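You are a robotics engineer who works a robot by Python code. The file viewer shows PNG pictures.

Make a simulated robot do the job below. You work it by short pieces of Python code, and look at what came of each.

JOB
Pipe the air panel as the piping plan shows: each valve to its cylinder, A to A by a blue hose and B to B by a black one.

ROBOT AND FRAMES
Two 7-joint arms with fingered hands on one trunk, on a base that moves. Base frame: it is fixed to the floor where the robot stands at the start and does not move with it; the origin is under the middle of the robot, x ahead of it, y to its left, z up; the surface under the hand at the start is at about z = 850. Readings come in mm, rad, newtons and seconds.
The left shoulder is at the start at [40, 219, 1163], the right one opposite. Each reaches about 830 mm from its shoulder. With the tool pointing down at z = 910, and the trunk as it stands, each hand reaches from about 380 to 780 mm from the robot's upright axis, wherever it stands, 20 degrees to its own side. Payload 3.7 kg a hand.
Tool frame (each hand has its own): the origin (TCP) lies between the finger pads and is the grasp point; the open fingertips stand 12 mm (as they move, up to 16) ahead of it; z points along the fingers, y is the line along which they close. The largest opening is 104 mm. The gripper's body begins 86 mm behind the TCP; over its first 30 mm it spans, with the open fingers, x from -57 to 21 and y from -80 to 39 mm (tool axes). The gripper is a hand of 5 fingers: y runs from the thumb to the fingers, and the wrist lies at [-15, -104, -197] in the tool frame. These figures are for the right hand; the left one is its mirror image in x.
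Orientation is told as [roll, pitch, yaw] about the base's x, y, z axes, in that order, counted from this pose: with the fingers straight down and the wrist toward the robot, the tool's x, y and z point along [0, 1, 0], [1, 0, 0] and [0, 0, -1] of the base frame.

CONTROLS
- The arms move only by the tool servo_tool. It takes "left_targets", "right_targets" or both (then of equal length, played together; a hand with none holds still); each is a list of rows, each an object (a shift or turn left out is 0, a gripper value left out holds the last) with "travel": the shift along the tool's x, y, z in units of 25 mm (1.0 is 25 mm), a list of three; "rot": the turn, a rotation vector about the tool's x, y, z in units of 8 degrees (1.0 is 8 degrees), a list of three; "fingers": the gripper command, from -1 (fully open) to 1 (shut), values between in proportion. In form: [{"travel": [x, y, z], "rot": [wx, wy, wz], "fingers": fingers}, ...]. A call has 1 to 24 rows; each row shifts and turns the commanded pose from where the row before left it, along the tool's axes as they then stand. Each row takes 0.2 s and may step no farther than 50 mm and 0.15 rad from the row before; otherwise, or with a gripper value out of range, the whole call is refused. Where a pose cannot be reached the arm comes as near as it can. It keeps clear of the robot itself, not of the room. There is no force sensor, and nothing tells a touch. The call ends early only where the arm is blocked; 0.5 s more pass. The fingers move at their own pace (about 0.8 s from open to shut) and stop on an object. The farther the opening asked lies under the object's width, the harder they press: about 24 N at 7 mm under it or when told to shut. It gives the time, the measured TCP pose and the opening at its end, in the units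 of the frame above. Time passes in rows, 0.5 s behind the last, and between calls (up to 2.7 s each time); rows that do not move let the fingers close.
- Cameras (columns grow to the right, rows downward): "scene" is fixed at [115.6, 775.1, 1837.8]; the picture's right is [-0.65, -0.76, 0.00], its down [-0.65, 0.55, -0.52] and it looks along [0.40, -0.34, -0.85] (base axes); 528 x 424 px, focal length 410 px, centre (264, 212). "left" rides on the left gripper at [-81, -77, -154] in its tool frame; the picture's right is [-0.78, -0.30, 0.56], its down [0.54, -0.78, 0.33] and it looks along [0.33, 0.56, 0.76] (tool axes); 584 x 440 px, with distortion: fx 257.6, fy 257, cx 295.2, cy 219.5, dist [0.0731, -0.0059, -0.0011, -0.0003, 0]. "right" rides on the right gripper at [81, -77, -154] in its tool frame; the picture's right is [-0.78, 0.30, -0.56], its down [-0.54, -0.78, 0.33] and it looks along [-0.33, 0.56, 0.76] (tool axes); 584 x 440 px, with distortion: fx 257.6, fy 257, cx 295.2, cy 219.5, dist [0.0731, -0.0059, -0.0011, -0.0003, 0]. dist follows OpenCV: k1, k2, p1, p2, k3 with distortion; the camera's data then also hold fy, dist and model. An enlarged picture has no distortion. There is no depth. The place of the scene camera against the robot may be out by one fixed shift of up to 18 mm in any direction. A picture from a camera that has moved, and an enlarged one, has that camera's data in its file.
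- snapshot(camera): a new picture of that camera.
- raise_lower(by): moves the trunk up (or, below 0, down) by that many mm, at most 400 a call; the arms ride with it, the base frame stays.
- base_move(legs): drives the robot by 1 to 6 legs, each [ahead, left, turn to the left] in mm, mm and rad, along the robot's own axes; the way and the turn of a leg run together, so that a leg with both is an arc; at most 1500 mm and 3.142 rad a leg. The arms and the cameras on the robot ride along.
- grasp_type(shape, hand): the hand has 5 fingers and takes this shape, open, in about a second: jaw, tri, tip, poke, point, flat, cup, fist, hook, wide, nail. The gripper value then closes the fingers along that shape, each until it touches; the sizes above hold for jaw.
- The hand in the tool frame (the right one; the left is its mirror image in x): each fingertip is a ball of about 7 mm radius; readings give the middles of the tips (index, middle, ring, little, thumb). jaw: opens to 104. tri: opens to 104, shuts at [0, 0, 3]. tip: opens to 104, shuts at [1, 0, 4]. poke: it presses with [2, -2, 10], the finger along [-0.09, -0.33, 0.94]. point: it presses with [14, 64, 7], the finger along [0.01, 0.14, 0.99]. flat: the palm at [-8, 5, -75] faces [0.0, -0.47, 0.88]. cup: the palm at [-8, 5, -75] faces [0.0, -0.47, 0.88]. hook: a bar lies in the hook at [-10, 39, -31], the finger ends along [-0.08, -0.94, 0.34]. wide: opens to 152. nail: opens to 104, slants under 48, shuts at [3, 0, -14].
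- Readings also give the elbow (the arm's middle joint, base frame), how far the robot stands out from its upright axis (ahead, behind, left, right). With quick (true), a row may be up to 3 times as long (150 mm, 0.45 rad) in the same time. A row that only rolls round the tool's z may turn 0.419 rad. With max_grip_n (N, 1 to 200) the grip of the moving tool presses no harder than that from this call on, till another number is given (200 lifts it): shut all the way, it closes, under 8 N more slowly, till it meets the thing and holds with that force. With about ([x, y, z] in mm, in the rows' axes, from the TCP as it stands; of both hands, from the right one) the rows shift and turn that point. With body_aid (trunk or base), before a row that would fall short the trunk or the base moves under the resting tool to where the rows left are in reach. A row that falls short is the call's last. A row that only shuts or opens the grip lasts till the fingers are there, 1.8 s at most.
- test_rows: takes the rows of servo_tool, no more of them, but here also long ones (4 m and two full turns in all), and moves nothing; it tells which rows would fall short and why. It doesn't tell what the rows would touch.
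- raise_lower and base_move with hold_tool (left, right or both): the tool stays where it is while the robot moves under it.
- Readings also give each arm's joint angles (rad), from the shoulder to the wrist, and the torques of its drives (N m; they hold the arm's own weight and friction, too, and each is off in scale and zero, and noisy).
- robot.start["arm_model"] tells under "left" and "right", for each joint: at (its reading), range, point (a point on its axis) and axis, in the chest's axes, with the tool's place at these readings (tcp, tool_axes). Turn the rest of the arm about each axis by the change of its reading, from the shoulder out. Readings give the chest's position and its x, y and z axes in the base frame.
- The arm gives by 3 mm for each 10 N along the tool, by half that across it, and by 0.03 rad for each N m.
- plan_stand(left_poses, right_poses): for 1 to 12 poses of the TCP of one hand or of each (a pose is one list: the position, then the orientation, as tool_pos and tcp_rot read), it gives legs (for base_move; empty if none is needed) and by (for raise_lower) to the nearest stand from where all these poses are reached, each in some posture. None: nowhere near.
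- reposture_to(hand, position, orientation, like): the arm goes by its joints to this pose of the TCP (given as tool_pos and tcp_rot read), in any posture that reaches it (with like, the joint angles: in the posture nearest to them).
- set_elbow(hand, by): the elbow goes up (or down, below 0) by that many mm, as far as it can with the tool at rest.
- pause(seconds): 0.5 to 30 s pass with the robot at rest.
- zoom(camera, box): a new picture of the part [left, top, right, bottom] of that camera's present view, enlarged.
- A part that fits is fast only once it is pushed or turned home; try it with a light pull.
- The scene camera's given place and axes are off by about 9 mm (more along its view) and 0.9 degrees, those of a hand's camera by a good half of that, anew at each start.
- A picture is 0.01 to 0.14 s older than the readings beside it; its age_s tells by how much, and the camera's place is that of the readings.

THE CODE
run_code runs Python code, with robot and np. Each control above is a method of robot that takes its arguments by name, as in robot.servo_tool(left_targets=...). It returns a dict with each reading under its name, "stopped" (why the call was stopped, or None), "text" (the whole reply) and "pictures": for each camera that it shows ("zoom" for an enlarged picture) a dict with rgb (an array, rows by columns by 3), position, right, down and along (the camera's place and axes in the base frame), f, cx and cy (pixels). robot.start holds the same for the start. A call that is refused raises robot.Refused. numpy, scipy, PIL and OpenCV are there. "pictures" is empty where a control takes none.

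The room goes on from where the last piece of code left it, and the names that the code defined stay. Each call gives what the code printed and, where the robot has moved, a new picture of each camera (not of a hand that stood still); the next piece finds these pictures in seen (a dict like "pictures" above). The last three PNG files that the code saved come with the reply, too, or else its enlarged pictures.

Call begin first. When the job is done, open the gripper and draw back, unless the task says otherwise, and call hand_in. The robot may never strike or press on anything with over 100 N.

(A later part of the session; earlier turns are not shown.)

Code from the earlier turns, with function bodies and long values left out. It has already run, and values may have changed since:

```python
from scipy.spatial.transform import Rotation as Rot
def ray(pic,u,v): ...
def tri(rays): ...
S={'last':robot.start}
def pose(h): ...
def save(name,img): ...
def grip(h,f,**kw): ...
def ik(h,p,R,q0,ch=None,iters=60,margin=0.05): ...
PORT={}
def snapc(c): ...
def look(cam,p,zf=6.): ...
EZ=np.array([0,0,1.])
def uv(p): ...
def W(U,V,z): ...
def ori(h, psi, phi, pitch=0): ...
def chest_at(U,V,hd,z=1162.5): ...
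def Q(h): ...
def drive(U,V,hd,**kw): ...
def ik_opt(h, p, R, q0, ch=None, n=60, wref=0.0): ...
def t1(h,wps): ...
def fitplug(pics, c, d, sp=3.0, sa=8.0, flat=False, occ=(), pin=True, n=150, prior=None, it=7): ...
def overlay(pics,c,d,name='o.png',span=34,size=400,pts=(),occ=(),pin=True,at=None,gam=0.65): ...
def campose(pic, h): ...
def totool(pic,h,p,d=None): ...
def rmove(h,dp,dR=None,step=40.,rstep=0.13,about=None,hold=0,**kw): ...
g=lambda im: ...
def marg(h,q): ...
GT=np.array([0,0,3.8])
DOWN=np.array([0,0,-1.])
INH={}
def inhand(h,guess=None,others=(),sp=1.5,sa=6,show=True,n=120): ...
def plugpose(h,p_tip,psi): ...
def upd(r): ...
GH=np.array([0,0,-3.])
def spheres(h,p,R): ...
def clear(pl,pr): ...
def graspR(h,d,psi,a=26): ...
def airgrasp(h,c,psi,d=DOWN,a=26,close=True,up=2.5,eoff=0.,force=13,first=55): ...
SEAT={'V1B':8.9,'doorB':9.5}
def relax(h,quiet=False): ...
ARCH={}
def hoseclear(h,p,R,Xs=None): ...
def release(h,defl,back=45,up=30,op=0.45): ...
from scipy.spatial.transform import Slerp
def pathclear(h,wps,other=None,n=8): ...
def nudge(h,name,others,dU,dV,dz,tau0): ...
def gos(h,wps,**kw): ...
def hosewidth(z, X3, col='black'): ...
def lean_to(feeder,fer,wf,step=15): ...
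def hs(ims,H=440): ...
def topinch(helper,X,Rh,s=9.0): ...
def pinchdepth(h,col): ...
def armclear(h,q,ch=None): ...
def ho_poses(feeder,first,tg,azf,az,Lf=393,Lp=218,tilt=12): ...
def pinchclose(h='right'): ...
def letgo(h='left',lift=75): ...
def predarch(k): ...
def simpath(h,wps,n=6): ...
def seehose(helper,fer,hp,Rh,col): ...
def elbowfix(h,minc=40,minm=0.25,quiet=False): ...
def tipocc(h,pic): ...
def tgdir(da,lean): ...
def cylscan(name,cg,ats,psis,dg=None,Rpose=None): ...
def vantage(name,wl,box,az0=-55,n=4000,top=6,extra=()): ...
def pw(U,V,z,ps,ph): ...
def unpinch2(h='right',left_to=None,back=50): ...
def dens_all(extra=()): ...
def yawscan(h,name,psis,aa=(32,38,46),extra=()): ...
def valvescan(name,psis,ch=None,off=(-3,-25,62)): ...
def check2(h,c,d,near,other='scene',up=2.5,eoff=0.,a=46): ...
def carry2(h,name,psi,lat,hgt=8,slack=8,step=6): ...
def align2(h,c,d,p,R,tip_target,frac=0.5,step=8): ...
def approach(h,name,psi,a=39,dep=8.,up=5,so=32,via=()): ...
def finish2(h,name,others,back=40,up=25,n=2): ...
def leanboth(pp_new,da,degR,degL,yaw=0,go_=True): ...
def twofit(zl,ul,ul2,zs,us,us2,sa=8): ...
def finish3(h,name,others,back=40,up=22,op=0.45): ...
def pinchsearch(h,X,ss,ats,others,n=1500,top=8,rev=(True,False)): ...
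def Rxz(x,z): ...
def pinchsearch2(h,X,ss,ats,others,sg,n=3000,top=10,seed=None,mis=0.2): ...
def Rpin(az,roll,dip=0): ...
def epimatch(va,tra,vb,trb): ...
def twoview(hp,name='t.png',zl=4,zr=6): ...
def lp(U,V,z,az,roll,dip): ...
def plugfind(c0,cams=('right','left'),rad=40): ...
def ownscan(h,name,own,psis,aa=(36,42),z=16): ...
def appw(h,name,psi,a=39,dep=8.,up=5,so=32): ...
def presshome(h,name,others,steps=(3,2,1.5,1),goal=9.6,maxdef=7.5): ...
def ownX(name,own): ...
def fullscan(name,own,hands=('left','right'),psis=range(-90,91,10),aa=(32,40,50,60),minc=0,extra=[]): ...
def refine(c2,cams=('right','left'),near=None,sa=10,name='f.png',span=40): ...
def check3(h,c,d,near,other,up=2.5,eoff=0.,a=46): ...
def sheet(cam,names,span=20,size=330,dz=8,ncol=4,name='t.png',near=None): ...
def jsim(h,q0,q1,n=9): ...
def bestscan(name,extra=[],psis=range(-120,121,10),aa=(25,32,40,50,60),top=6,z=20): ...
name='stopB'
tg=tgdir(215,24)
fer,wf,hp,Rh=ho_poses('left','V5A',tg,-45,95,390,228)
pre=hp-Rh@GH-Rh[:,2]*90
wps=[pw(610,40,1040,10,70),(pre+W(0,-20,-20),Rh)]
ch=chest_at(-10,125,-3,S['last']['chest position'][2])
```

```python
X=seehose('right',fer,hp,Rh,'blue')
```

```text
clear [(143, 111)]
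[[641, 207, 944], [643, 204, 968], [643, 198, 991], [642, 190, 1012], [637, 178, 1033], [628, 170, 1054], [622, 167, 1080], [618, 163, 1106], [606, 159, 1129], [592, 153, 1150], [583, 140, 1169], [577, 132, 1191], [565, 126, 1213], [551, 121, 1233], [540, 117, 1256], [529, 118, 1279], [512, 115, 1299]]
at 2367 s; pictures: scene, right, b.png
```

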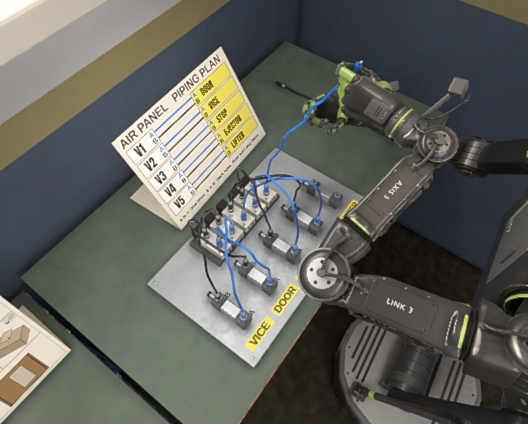

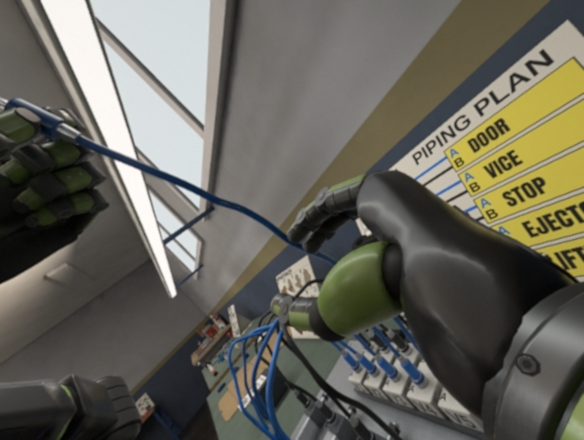

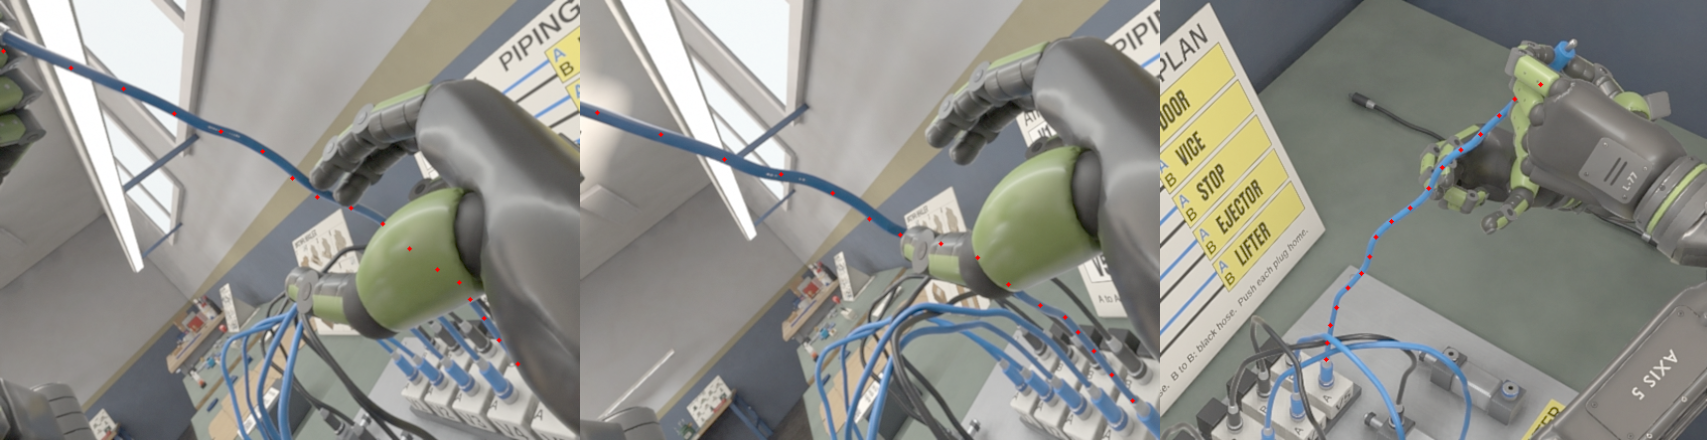

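```python
Rh2=topinch('right',X,Rh,s=9.0);pinchdepth('right','blue')
```

```text
[ 591.83  152.64 1150.47] [(132, 65)]
right at [ 539.3  290.7 1151.9] err [-0.02 -2.66 -0.68] [-0.03  0.31  0.13] w 36.0
[(np.float64(6.55), array([-7.5,  4.5, -5.2])), (np.float64(6.45), array([ 0.1,  3.8, -5. ])), (np.float64(6.42), array([ 7.8,  3.7, -5.2]))]
at 2369 s; pictures: scene, right, t.png
```

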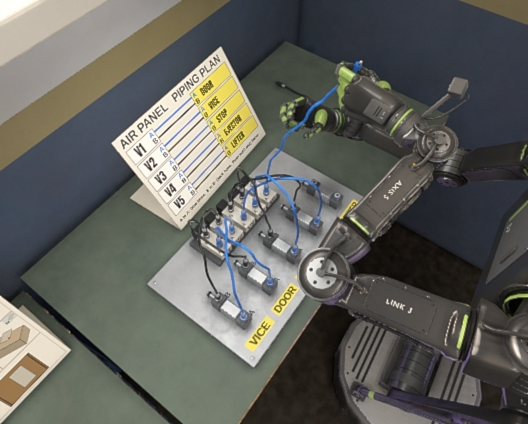

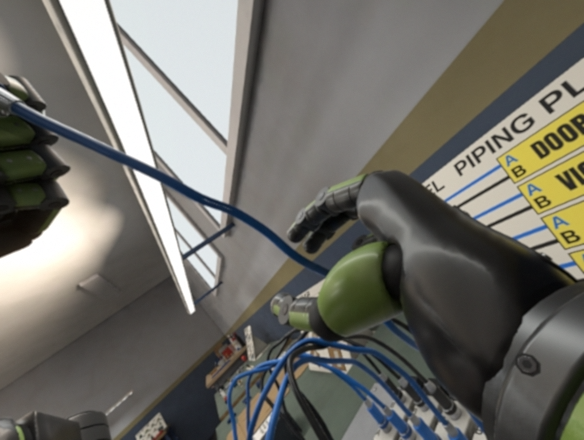

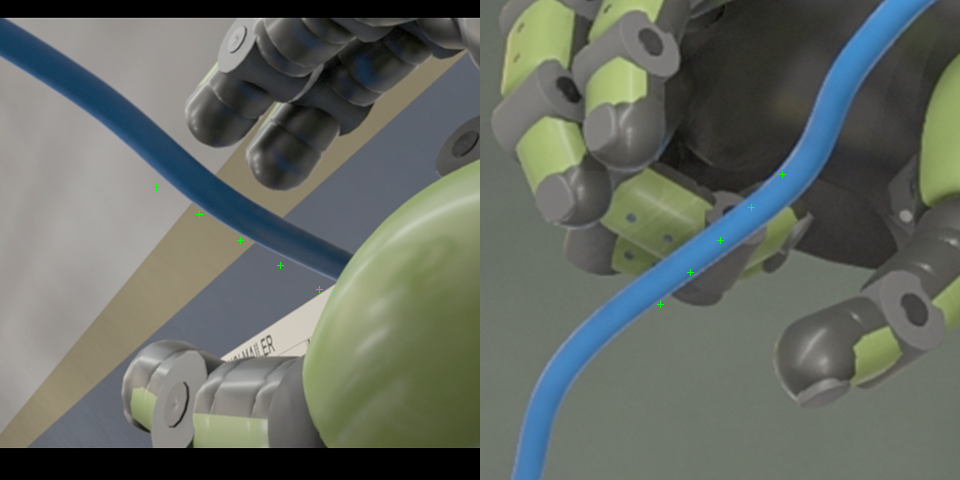

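```python
def pinchoff(h,col,other='scene'):
    p,R=pose(h);z=look(h,p+R@GH,6);pc,Rc=campose(z,h);zs=look(other,p+R@GH,6);A_=[];b_=[]
    for v in(z,zs):
        X3=pc+Rc@GH;u,wd,s=hosewidth(v,X3,col);o_,r_=ray(v,*u);ot=Rc.T@(o_-pc);rt=Rc.T@r_;n=np.array([-rt[2],rt[1]]);n/=np.linalg.norm(n);A_.append(n);b_.append(n@ot[1:]);print(round(wd,2),n.round(2),round(n@(ot[1:]-GH[1:]),1))
    yz=np.linalg.solve(np.array(A_),np.array(b_));print('hose y,z',yz.round(1));return Rc@np.r_[0,yz-GH[1:]]
off=pinchoff('right','blue')
```

```text
6.51 [-0.87  0.49] -4.3
5.48 [ 1.   -0.06] 0.2
hose y,z [ -0.4 -12.5]
at 2369 s; pictures: 8408_zoom.png, 8409_zoom.png
```

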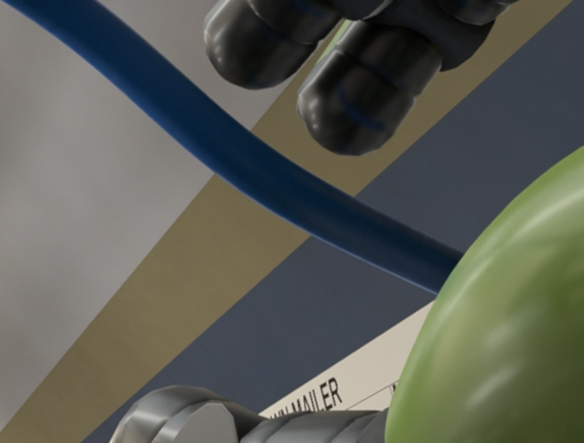

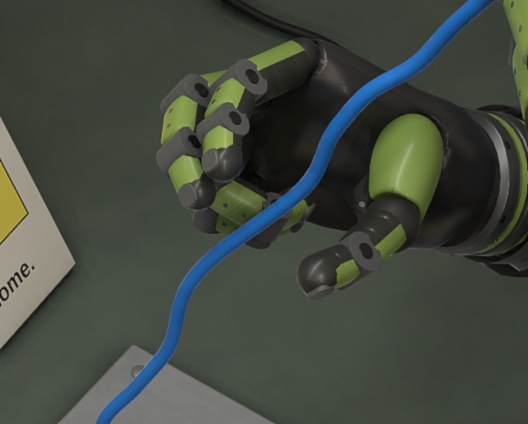

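```python
R=pose('right')[1];rmove('right',R@np.array([0,0.8,-6.5]),step=4)
off=pinchoff('right','blue');pinchdepth('right','blue');pinchclose('right')
```

```text
6.33 [-0.88  0.48] -0.9
5.32 [ 1.   -0.06] -0.8
hose y,z [-1.  -6.8]
[(np.float64(7.1), array([-7.6,  1.6, -3.6])), (np.float64(6.33), array([ 0. ,  0.8, -3.4])), (np.float64(6.3), array([ 8. ,  0.6, -3.4]))]
0.0 [[8.9, 3.9, 4.3], [-7.8, 2.4, 3.5], [-24.9, -7.3, -62.7], [-35.8, -6.9, -69.1], [1.1, -3.1, 3.8]]
at 2373 s; pictures: scene, right, t.png
```

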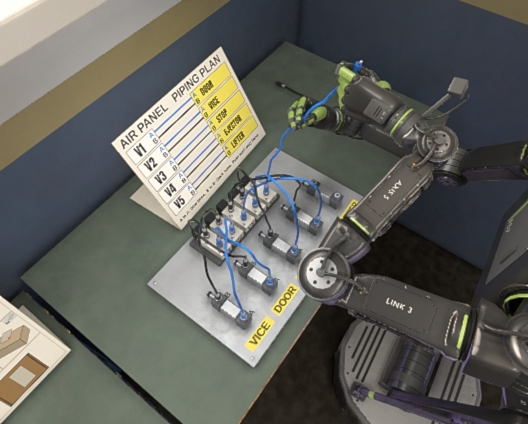

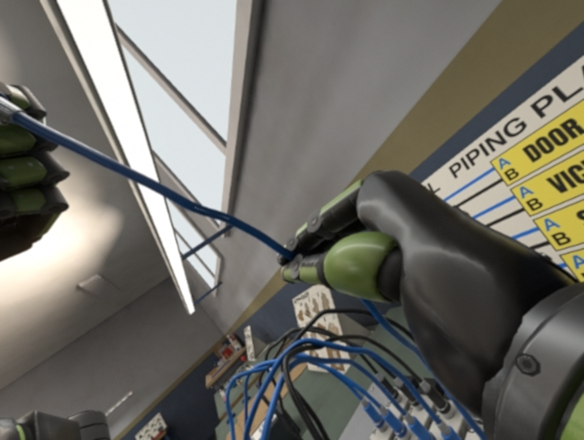

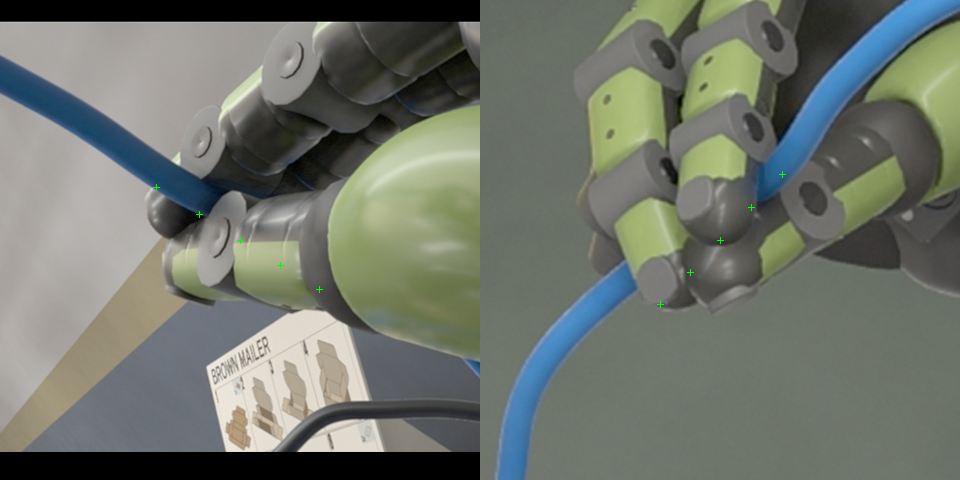

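```python
print(uv(pose('right')[1][:,0]).round(2))
leanboth(W(562,148,1136),215,13,24,yaw=0)
print(S['last']['left_grip_width'],armclear('left',Q('left')),uv(pose('left')[0]))
```

```text
[-0.41 -0.31  0.86]
pinch-ferrule 219.0 -> 216.0 x [-0.56 -0.41  0.72] left [ 440.   67. 1250.] hands 132 62 [(0.34, 104, 106, [339, 426, 1143])] [(0.41, 159, 203, [246, -72, 964])]
every row is in reach
left [ 442.   66. 1251.] err [-1.5  0.3 -0.9] [ 0.1  0.3 -0.2] w 8.2 [ 1.29  0.09 -1.6   2.14 -0.72 -1.67  2.25]
right [ 563.  152. 1138.] err [-1.8 -1.4 -1.1] [-0.3 -0.3 -0. ] w 0.0 [ 0.5   0.13 -0.14  1.26  2.45 -1.02 -0.61]
8.2 ([104, 116], [339, 423, 1144]) [ 441.84   66.4  1251.  ]
at 2376 s; pictures: scene, right, left
```

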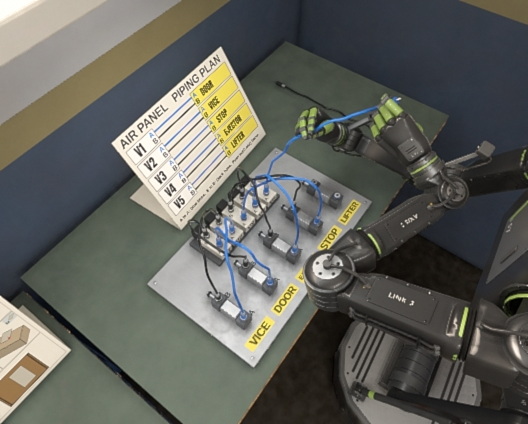

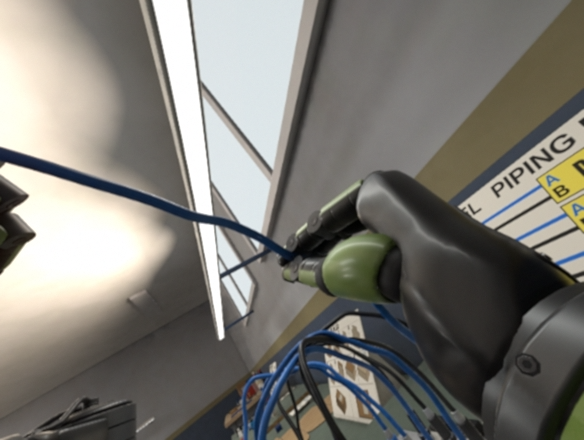

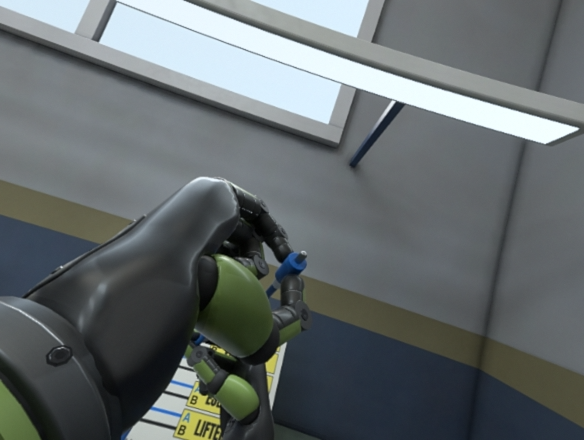

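```python
a1=letgo('left');save('t.png',hs([a1,g(snapc('left')['rgb']),g(look('scene',W(500,110,1080),2.5)['rgb'])]))
```

```text
left at [ 379.6  121.9 1302.5] err [ 1.06  0.23 -0.23] [-0.04 -0.07  0.03] w 28.2
at 2382 s; pictures: scene, left, t.png
```

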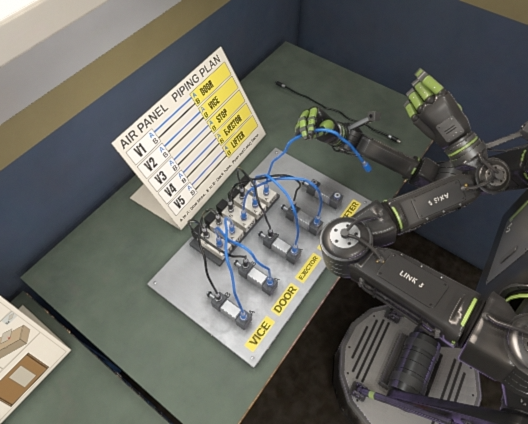

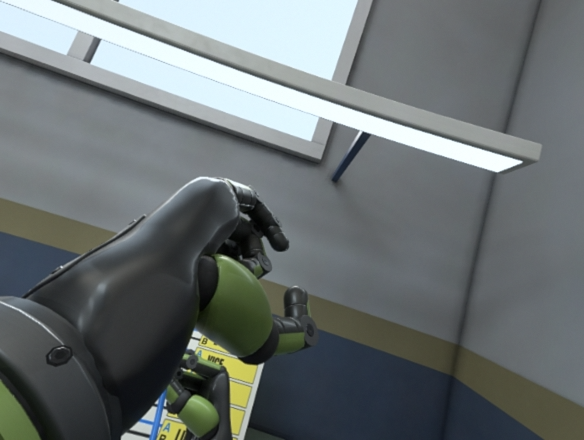

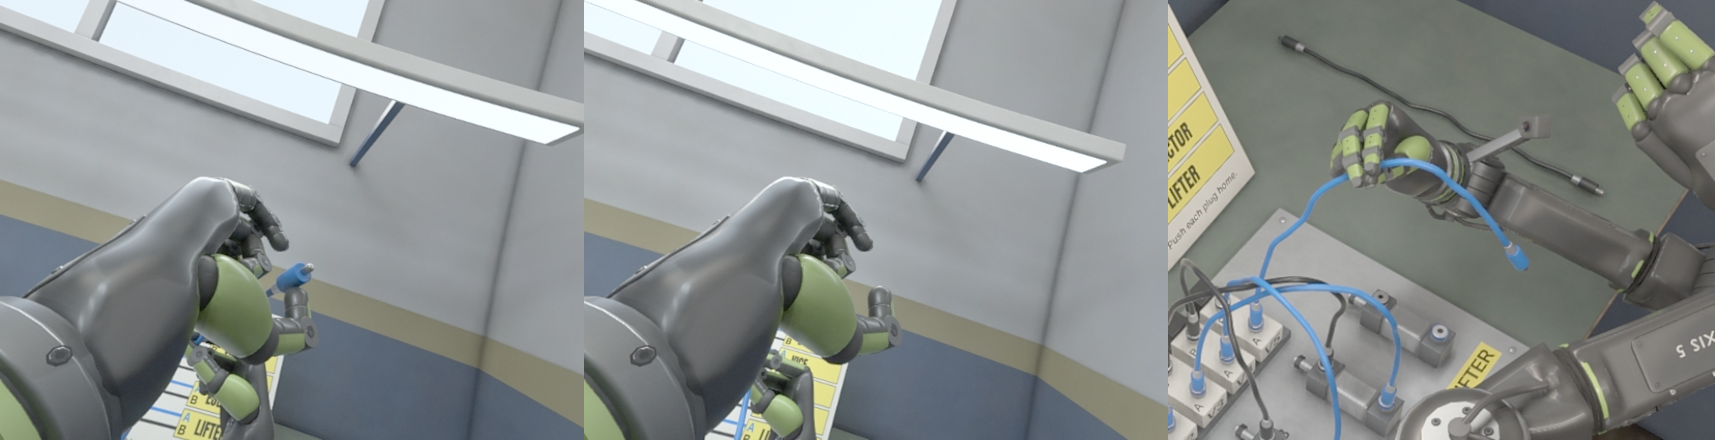

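```python
upd(robot.grasp_type(shape='tri',hand='left'));grip('left',0.3,max_grip_n=8)
zs=look('scene',W(500,110,1080),2.5);k2=zs['rgb'].shape[0]/440
o_,r_=ray(zs,(1518-1168)*k2,259*k2)
for z_ in(980,1010,1040,1070):
    P_=o_+r_*(z_-o_[2])/r_[2];print(uv(P_).round(),np.linalg.norm(P_-pose('right')[0]).round())
print(uv(pose('left')[0]).round(),Q('left').round(2),uv(spheres('right',*pose('right'))[0][10]).round())
wps=[(W(390,170,1290),ori('left',10,75)),(W(380,230,1200),ori('left',30,55))]
print(t1('left',wps),pathclear('left',wps),simpath('left',wps))
```

```text
[443.  26. 980.] 235.0
[ 437.   51. 1010.] 206.0
[ 431.   75. 1040.] 181.0
[ 425.  100. 1070.] 163.0
[ 398.   31. 1302.] [ 1.36 -0.11 -1.5   2.15 -0.63 -1.8   2.08] [ 486.  -33. 1094.]
left hand would fall short: row 2 (row 2: joint 4 at its end (1 is at the shoulder); short by 80.0 mm and 0.349 rad; the last pose is in reach with the trunk moved by -100.0 mm; with body_aid the robot looks for a place from which [(178, 197), (176, 162)] [(-1.0, 104, 110, [289, 533, 1105]), (-1.0, 128, 266, [306, 524, 1136])]
at 2385 s; pictures: scene, left, 8440_zoom.png
```

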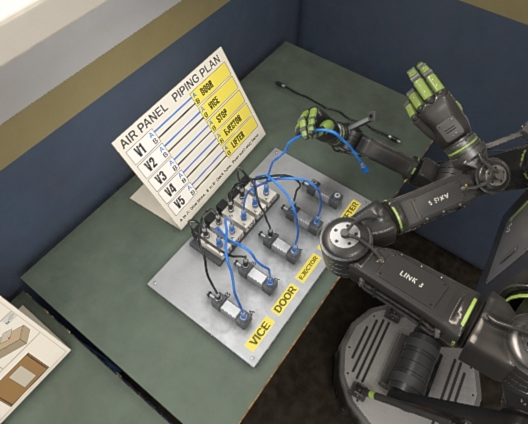

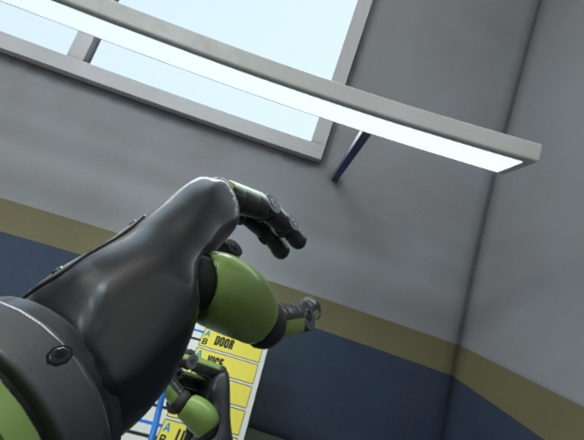

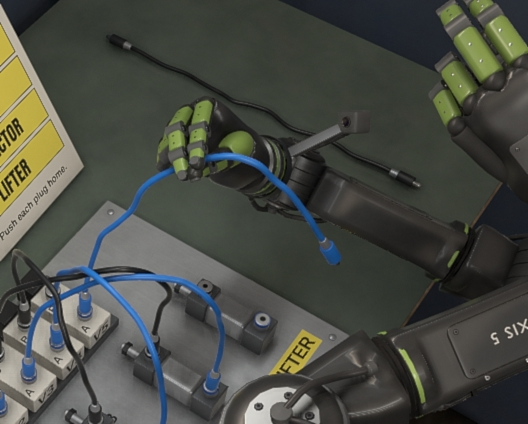

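```python
ch=chest_at(-18,115,-4,S['last']['chest position'][2])
for h_ in('left','right'):
    q,ok=ik(h_,*pose(h_),Q(h_),ch);print(h_,ok,round(marg(h_,q),2),armclear(h_,q,ch))
drive(-18,115,-4,hold_tool='both');print(uv(pose('right')[0]),Q('right').round(2),Q('left').round(2))
def pinchmove(h,pp_new,da,deg,yaw=0):
    p,R=pose(h);ax=np.cross(EZ,W(np.cos(np.radians(da)),np.sin(np.radians(da)),0));dR=Rot.from_euler('z',np.radians(yaw)).as_matrix()@Rot.from_rotvec(ax*np.radians(deg)).as_matrix()
    return (pp_new-dR@R@GH,dR@R)
for deg,yaw in((10,0),(18,0),(18,10),(25,10)):
    w=pinchmove('right',W(592,165,1138),215,deg,yaw);print(deg,yaw,uv(w[1][:,0]).round(2),t1('right',[w])[:50],simpath('right',[w]),hoseclear('right',*w).min())
```

```text
left True 0.18 ([126, 138], [345, 364, 1167])
right True 0.26 ([292, 158], [249, -76, 1030])
base [-14.25 118.2 ] -4.1 None
[ 563.48  152.2  1138.1 ] [ 0.77 -0.13 -0.23  0.79  2.41 -1.14 -0.76] [ 1.35  0.22 -1.45  2.34 -0.63 -1.81  2.07]
10 0 [-0.65 -0.47  0.59] right hand would fall short: row 1 (row 1: the arm [(-1.0, 135, 214, [315, -44, 1162])] 48
18 0 [-0.71 -0.52  0.47] right hand would fall short: row 1 (row 1: the arm [(-1.0, 122, 214, [298, -42, 1112])] 47
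18 10 [-0.61 -0.63  0.47] right hand would fall short: row 1 (row 1: the arm [(-1.0, 125, 214, [300, -42, 1115])] 49
25 10 [-0.65 -0.67  0.36] right hand would fall short: row 1 (row 1: the arm [(-1.0, 117, 214, [298, -39, 1114])] 47
at 2387 s; pictures: scene
```

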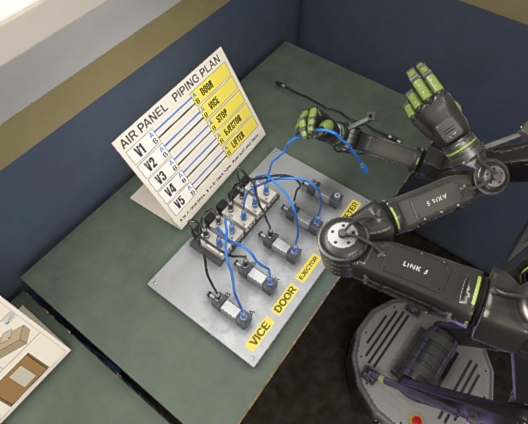

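```python
p,R=pose('right');out=[]
for pp in[(575,150,1138),(585,145,1135),(570,135,1130),(585,160,1140)]:
  for deg in(0,8,16):
    for yaw in(0,12):
      for tw in(0,-15,15,-30,30):
        w=pinchmove('right',W(*pp),215,deg,yaw);R2_=w[1]@Rot.from_rotvec([np.radians(tw),0,0]).as_matrix();w=(W(*pp)-R2_@GH,R2_);q,ok=ik_opt('right',*w,Q('right'),n=20)
        if ok and marg('right',q)>0.25:out.append((pp,deg,yaw,tw,round(float(marg('right',q)),2),round(float(q[3]),2),uv(spheres('right',*w)[0][10]).round().tolist()))
for o in out:
    if o[1]>0 or o[0][0]>580:print(o)
for wps in([(W(480,140,1300),ori('left',-10,80)),(W(470,170,1190),ori('left',15,55))],[(W(470,120,1300),ori('left',-25,80)),(W(460,150,1200),ori('left',0,50))]):
    print(t1('left',wps)[:70],pathclear('left',wps),simpath('left',wps))
```

```text
((585, 145, 1135), 0, 0, 0, 0.25, 0.52, [508.0, -37.0, 1093.0])
every row is in reach [(113, 166), (76, 90)] [(0.08, 113, 166, [242, 580, 1246]), (0.23, 206, 193, [232, 585, 1272])]
every row is in reach [(109, 166), (74, 105)] [(0.09, 115, 173, [274, 550, 1226]), (0.36, 183, 187, [233, 577, 1304])]
at 2387 s; pictures: scene
```

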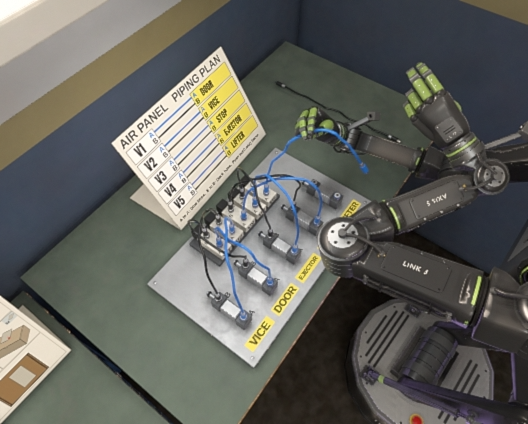

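```python
wps=[(W(470,120,1300),ori('left',-25,80)),(W(455,160,1215),ori('left',0,50))];gos('left',wps,step=25,rstep=0.1)
drive(-10,116,6,hold_tool='both');print(uv(pose('right')[0]),Q('right').round(2),Q('left').round(2))
zl=look('left',W(440,80,1050),2.2);zs=look('scene',W(440,80,1050),5);save('t.png',hs([g(zl['rgb']),g(zs['rgb'])]))
out=[]
for pp in[(575,150,1138),(585,155,1138),(595,165,1140)]:
  for deg in(8,16,24):
    for yaw in(0,12):
        w=pinchmove('right',W(*pp),215,deg,yaw);q,ok=ik_opt('right',*w,Q('right'),n=20)
        if ok and marg('right',q)>0.2:print(pp,deg,yaw,round(float(marg('right',q)),2),round(float(q[3]),2),uv(spheres('right',*w)[0][10]).round().tolist())
```

```text
left at [ 405.8  260.7 1214.5] err [-0.15  0.2   0.5 ] [-0.05  0.05  0.08] w 36.1
base [-13.54 115.98] 6.5 None
[ 561.05  151.03 1138.  ] [ 0.6   0.04 -0.15  1.12  2.42 -1.02 -0.69] [ 1.83  0.8  -1.53  2.02  1.38 -0.74  1.63]
(575, 150, 1138) 8 0 0.33 0.83 [504.0, -27.0, 1073.0]
(575, 150, 1138) 8 12 0.34 0.44 [542.0, -38.0, 1073.0]
(575, 150, 1138) 16 0 0.3 0.55 [512.0, -21.0, 1051.0]
(585, 155, 1138) 8 0 0.32 0.73 [514.0, -22.0, 1073.0]
(585, 155, 1138) 16 0 0.29 0.34 [522.0, -16.0, 1051.0]
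(595, 165, 1140) 8 0 0.31 0.61 [524.0, -12.0, 1075.0]
at 2395 s; pictures: scene, left, t.png
```

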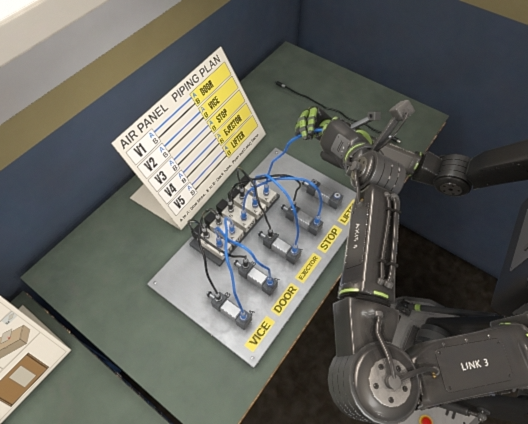

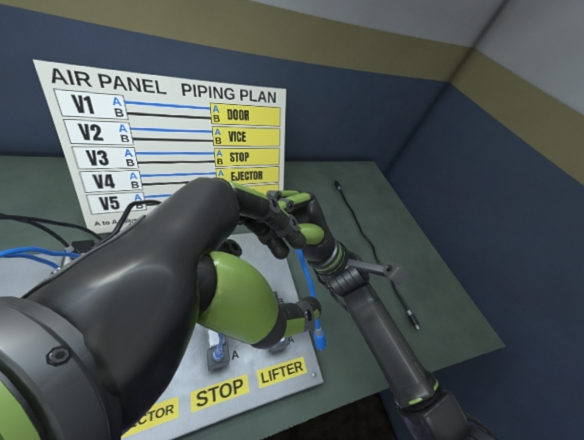

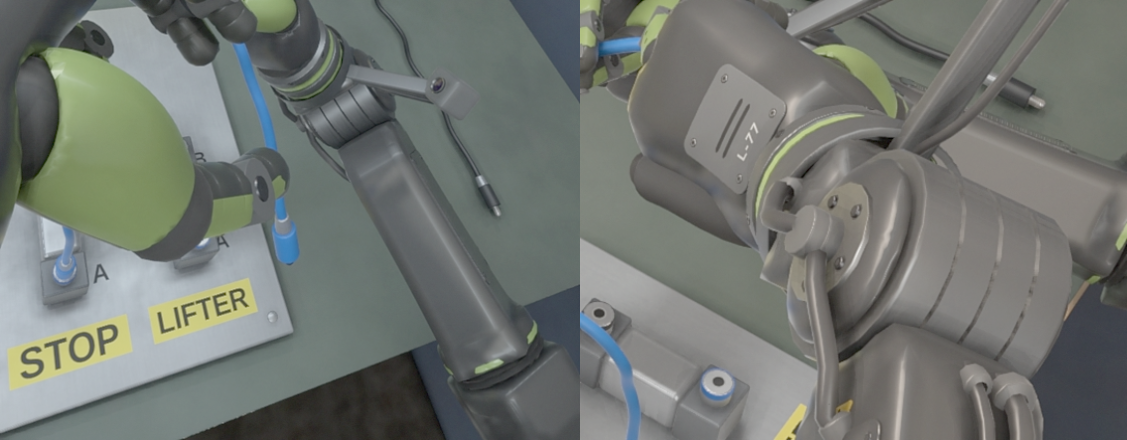

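```python
kk=zl['rgb'].shape[0]/440
c,e=tri([(o_,r_),ray(zl,287*kk,246*kk)]);print(uv(c),e)
w=pinchmove('right',W(592,162,1138),215,11,0);print(t1('right',[w]),hoseclear('right',*w).min(),np.linalg.norm(W(592,162,1138)-fer))
gos('right',[w],step=6,rstep=0.04);upd(robot.pause(seconds=1.0));print(Q('right').round(2))
wl=(W(415,150,1150),ori('left',30,48));print(t1('left',[wl]),pathclear('left',[wl]),simpath('left',[wl]))
```

```text
[ 428.43   90.48 1058.29] [1.3562448447284754, 1.3562448447284359]
every row is in reach 51 205.5655696555525
right at [ 539.   296.  1140.2] err [-1.98  0.88 -1.03] [ 0.02 -0.03  0.01] w 0.0
[ 0.88 -0.06 -0.1   0.52  2.54 -1.38 -1.01]
every row is in reach [(106, 101)] [(0.13, 256, 139, [256, 526, 1289])]
at 2398 s; pictures: scene, right
```

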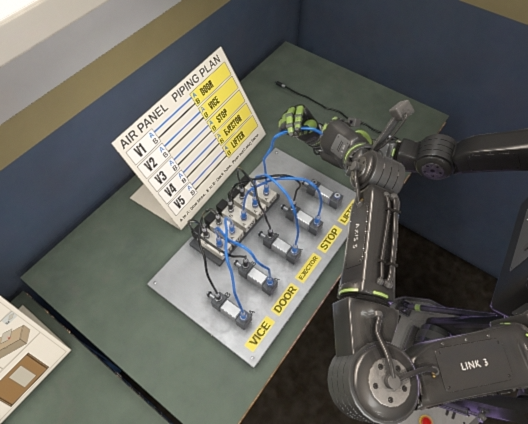

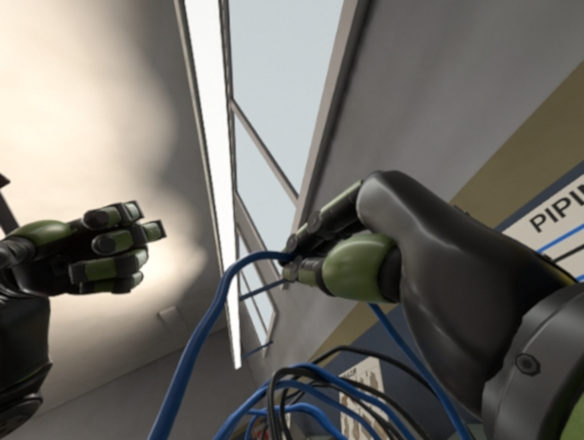

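```python
wps=[(W(425,165,1130),ori('left',20,46)),(W(418,148,1060),ori('left',36,46))]
print(t1('left',wps),pathclear('left',wps),simpath('left',wps))
gos('left',wps,step=15,rstep=0.07);relax('left');print(armclear('left',Q('left')))
cg=W(462,100,1035);zl=look('left',cg,3);zs=look('scene',cg,5);save('t.png',hs([g(zl['rgb']),g(zs['rgb'])]))
```

```text
every row is in reach [(106, 74), (119, 57)] [(0.17, 243, 141, [228, 562, 1266]), (0.14, 197, 99, [280, 499, 1219])]
left at [ 373.7  239.5 1060.8] err [-1.27  1.17 -0.8 ] [ 0.25 -0.06  0.27] w 36.1
left relax [ 1.51  0.49 -1.7   2.35  0.44 -1.57  2.71] -> [ 1.24  0.49 -1.45  2.35  0.35 -1.67  2.47] aim [ 1.23  0.5  -1.43  2.35  0.35 -1.66  2.46] dz -73
([174, 185], [265, 496, 1141])
at 2403 s; pictures: scene, left, t.png
```

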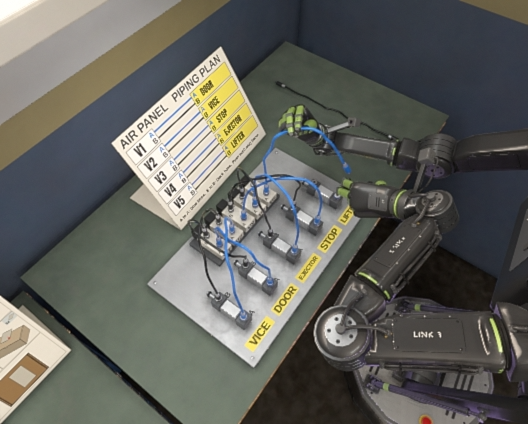

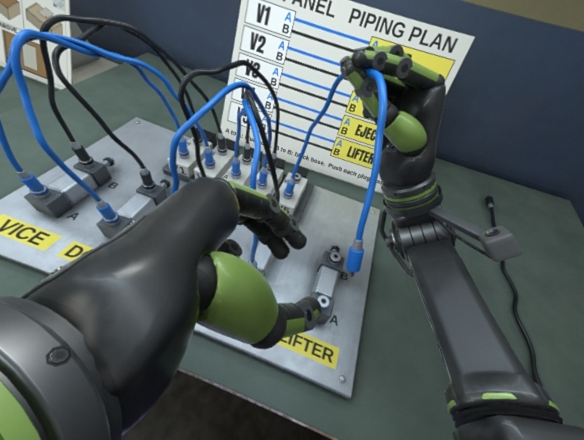

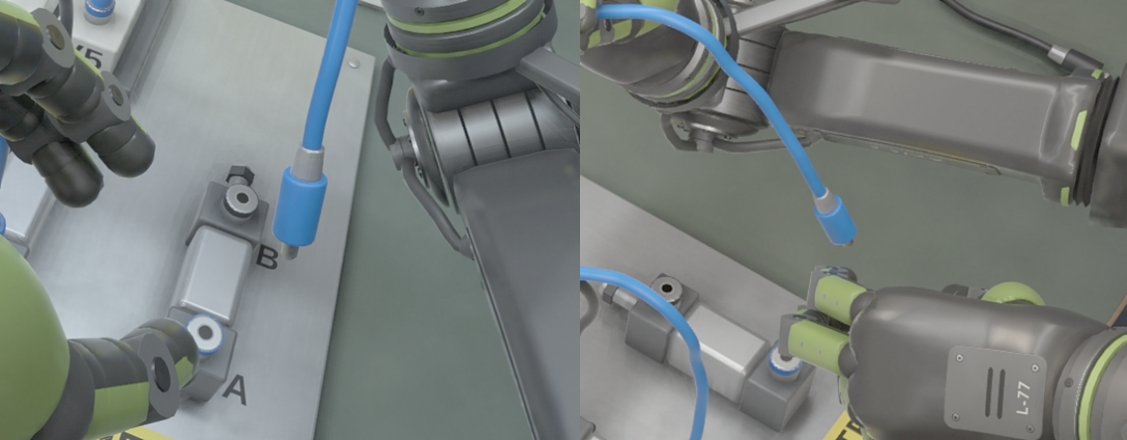

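```python
cn,dn=twofit(zl,(300,208),(311,152),zs,(836,222),(822,197))
pics=[look('left',cn,6),look('scene',cn,6)];c,d,s=fitplug(pics,cn,dn,sp=2,sa=8);print(uv(c),uv(d),s);overlay(pics,c,d,name='f.png',span=40)
for psi in(30,38,45):
    R=graspR('left',d,psi,46);q,ok=ik_opt('left',c-R@GT,R,Q('left'));R2_=graspR('left',DOWN,psi,36);q2,ok2=ik_opt('left',PORT['liftA']+[0,0,15]-R2_@GT,R2_,q)
    print(psi,ok,q.round(2),round(marg('left',q),2),hoseclear('left',c-R@GT,R).min(),clear((c-R@GT,R),pose('right'))[0],'| port',ok2,round(marg('left',q2),2),hoseclear('left',PORT['liftA']+[0,0,15]-R2_@GT,R2_).min())
```

```text
[ 472.59   98.24 1026.71] [1. 1.] [-0.41 -0.24 -0.88]
[ 473.57   98.58 1028.01] [-0.42 -0.21 -0.88] [0.46, 0.39]
30 True [ 1.22  0.45 -1.29  1.91  0.89 -1.27  2.27] 0.6 3 54 | port True 0.61 1
38 True [ 1.26  0.39 -1.31  1.91  0.86 -1.41  2.41] 0.59 14 59 | port True 0.48 11
45 True [ 1.3   0.33 -1.34  1.89  0.85 -1.52  2.54] 0.47 21 62 | port True 0.4 19
at 2403 s; pictures: f.png
```

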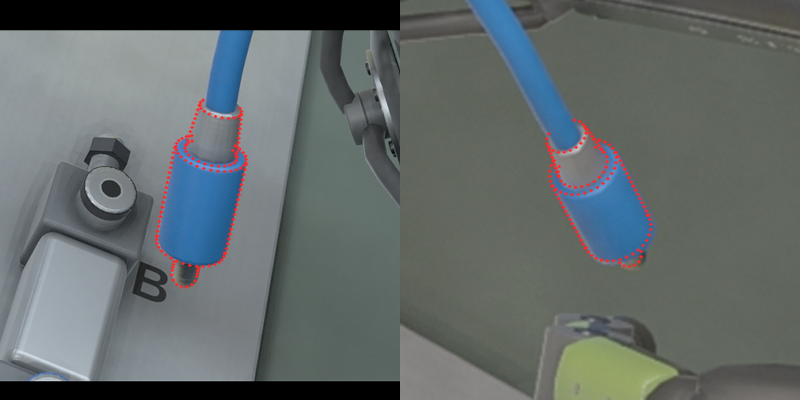

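```python
h='left';name='liftA';c0,d0=c.copy(),d.copy()
_=airgrasp(h,c,45,d,a=46,eoff=0.3,up=3,force=10,first=45,close=False)
c,d,off=check2(h,c0,d0,PORT[name],up=3,eoff=0.3) if False else (c0,d0,None)
def check4(h,c,d,other='scene',up=3,eoff=0.3,a=46):
    # in the air, far from the landmarks: the plug is taken where both cameras saw it
    sg=1 if h=='right' else -1;z=look(h,c,6);zs=look(other,c,6);oc=tipocc(h,z)
    c,d,s=fitplug([z,zs],c,d,sp=1.5,sa=3,occ=oc,n=120,it=6);p,R=campose(z,h);e=R@np.array([sg*np.cos(np.radians(a)),0,np.sin(np.radians(a))])
    off=c-d*up+e*eoff-(p+R@GT);print('off e,y,d',np.round([off@e,off@R[:,1],off@d],1),s,uv(c).round(1));overlay([z,zs],c,d,size=420,span=30,occ=oc,name='c.png');INH[h]=totool(z,h,c,d);return c,d,off
c,d,off=check4(h,c0,d0)
```

```text
left at [ 400.2  232.5 1036.8] err [-0.67 -0.11  0.41] [ 0.02  0.21 -0.27] w 36.1
[ 472.73   96.67 1024.63] [-0.45 -0.22 -0.87] [0.52]
[ 473.38   96.67 1024.59] [-0.44 -0.22 -0.87] [0.54]
off e,y,d [-0.7 -0.7 -2. ] [0.56]
off e,y,d [0.5 0.9 1.8] [0.56]
off e,y,d [-0.3 -0.2 -0.6] [0.56, 0.03] [ 471.3   95.9 1028.8]
at 2407 s; pictures: scene, left, o.png, c.png
```

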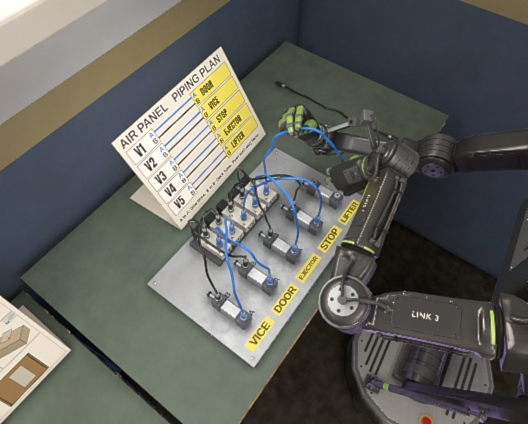

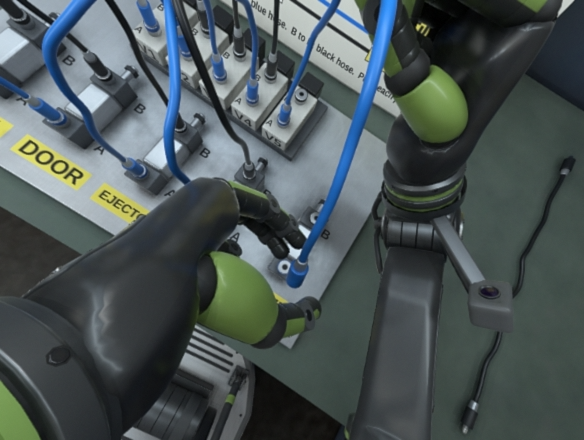

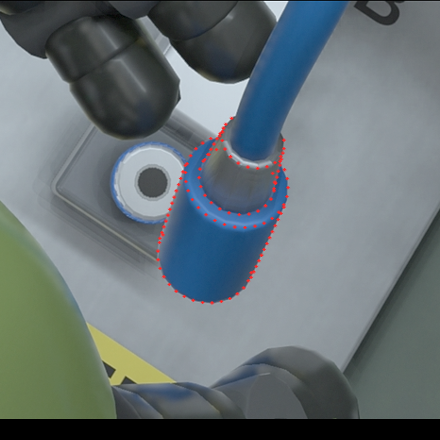

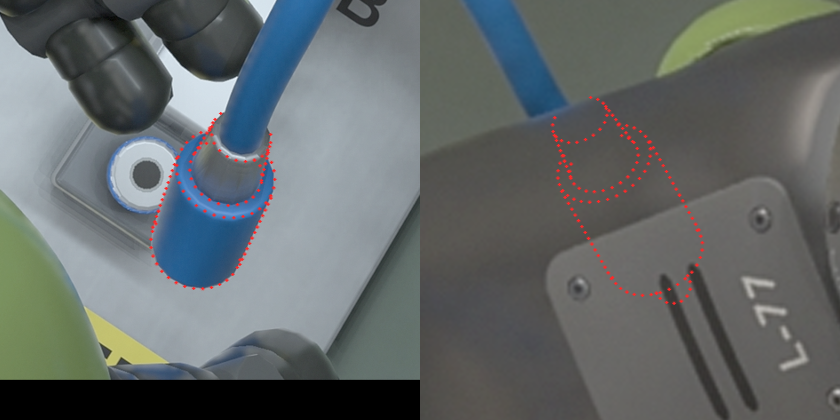

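```python
grip(h,1.0,max_grip_n=7.5);upd(robot.pause(seconds=1.5));grip(h,1.0,max_grip_n=10);print(S['last']['left_fingertips'],S['last']['left_grip_width'])
_=inhand(h,sp=2,sa=7);print(INH[h],np.degrees(np.arcsin(abs(INH[h][1][0]))))
```

```text
[[-9.2, 7.1, 3.7], [8.5, 11.5, 3.8], [24.6, -4.6, -64.9], [36.8, -6.3, -70.2], [0.6, -11.3, 3.4]] 5.0
left in hand [4.78 0.09 5.6 ] [ 0.67 -0.02  0.74] a=42.3 [0.5] w 5.0
(array([4.78, 0.09, 5.6 ]), array([ 0.67, -0.02,  0.74])) 42.30113342861674
at 2410 s; pictures: scene, left, ih_left.png
```

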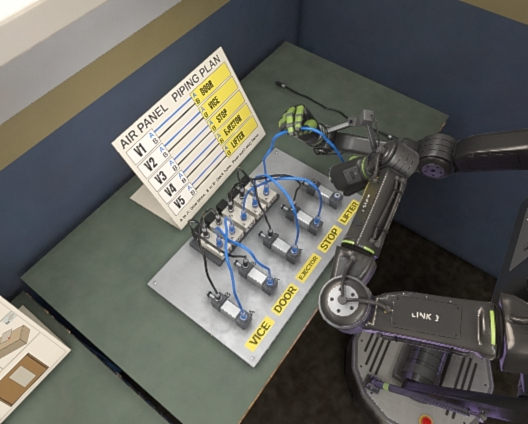

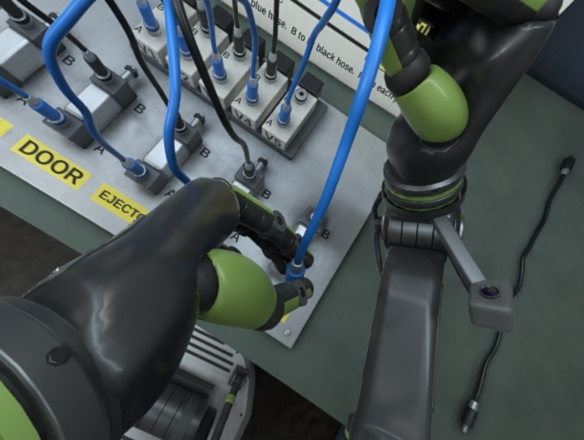

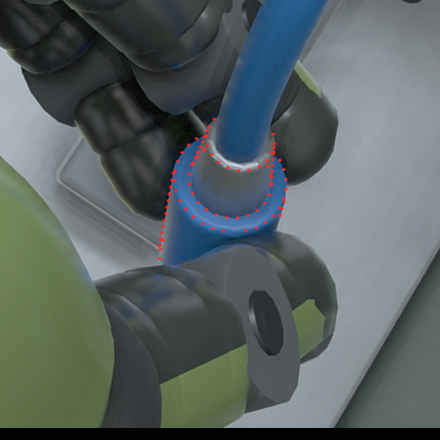

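```python
pg,Rg=plugpose('left',W(476,104,1003),45);Rm=Slerp([0,1],Rot.from_matrix([pose('left')[1],Rg]))(0.5).as_matrix();lt=(pose('left')[0]+W(2,6,2),Rm)
print(pathclear('left',[lt]),t1('left',[lt]))
unpinch2('right',left_to=lt,back=50)
```

```text
[(60, 24)] every row is in reach
[(59, 54)]
[(66, 61)]
Traceback (most recent call last):
  File "code549", line 3, in <module>
    unpinch2('right',left_to=lt,back=50)
    ~~~~~~~~^^^^^^^^^^^^^^^^^^^^^^^^^^^^
  File "code399", line 6, in unpinch2
    pR,RR=pose(h);w1=(pR-RR[:,2]*b-RR[:,1]*4+[0,0,dz],RR);print(pathclear(h,[w1]));gos(h,[w1],step=8,quiet=True);ims.append(g(look(h,pose(h)[0],2.5)['rgb']))
                                                                                   ~~~^^^^^^^^^^^^^^^^^^^^^^^^^^
  File "code186", line 3, in gos
    if 'every row' not in tx:raise RuntimeError(tx)
                             ^^^^^^^^^^^^^^^^^^^^^^
RuntimeError: right hand would fall short: row 1 (row 1: the arm is stretched; short by 18.0 mm and 0.0 rad; the last pose is in reach with the trunk moved by -150.0 mm; with body_aid the robot looks for a place from which the rows are in reach
at 2415 s; pictures: scene, right, left, 8504_zoom.png, 8508_zoom.png
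```

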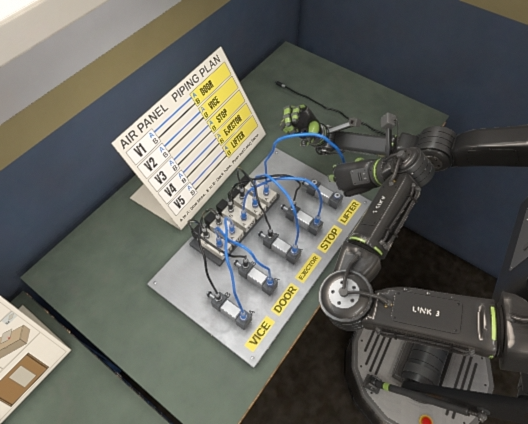

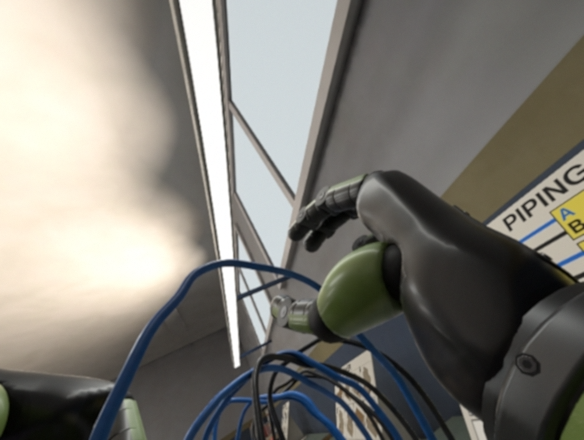

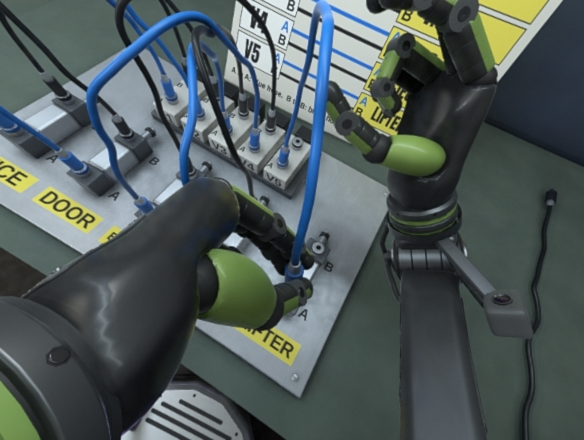

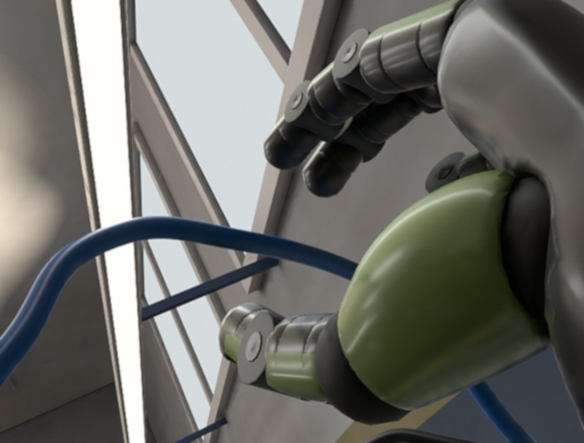

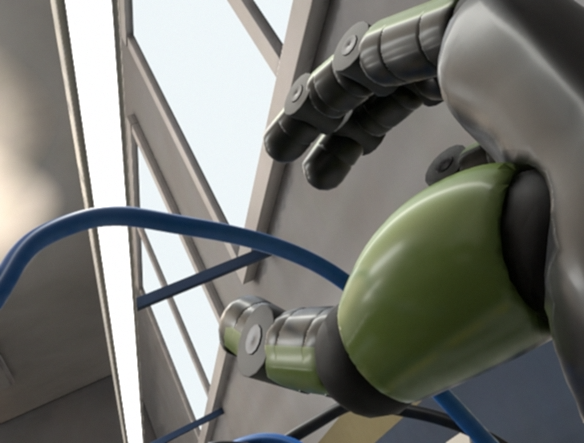

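```python
p,R=pose('right');w1=(p+W(-5,-55,0),R);print(t1('right',[w1]),pathclear('right',[w1]));gos('right',[w1],step=10)
print(S['last']['left_grip_width'])
wl=plugpose('left',PORT['liftA']+[0,0,8],45)
ARCH['5A']=predarch('5A')
vs_=vantage('liftA',wl,([500,-90,950,-10,45,-25],[660,70,1060,70,95,25]),az0=-60)
```

```text
every row is in reach [(66, 61)]
right at [ 554.8  223.8 1121.9] err [ 0.96  0.23 -0.9 ] [ 0.13 -0.1   0.12] w 40.3
4.0
[569.  64. 964.  43.  56.   1.] px [214. 325.] cam [ 570.  -48. 1118.] D 266 hoses 76 sight 23 hands 68 az -58 el 51 marg 0.67 ([276, 205], [325, -190, 1091])
[597.  34. 968.  31.  59. -23.] px [151. 360.] cam [ 534. -110. 1074.] D 267 hoses 113 sight 34 hands 105 az -75 el 39 marg 0.77 ([289, 232], [285, -195, 1036])
[593.  63. 975.  41.  48. -24.] px [145. 357.] cam [ 528.  -72. 1092.] D 249 hoses 97 sight 26 hands 93 az -74 el 47 marg 0.83 ([290, 211], [296, -200, 1052])
[642.  -5. 968.  30.  55. -16.] px [ 91. 363.] cam [ 581. -133. 1095.] D 309 hoses 172 sight 34 hands 163 az -66 el 37 marg 0.33 ([273, 254], [334, -185, 1107])
[563.  28. 972.  50.  55.   2.] px [220. 281.] cam [ 579.  -77. 1129.] D 293 hoses 88 sight 25 hands 81 az -60 el 48 marg 0.49 ([272, 226], [340, -183, 1122])
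[542.  38. 979.  60.  57.   1.] px [252. 273.] cam [ 577.  -70. 1132.] D 290 hoses 66 sight 24 hands 63 az -60 el 50 marg 0.31 ([243, 205], [353, -150, 1136])
at 2416 s; pictures: scene, right
```

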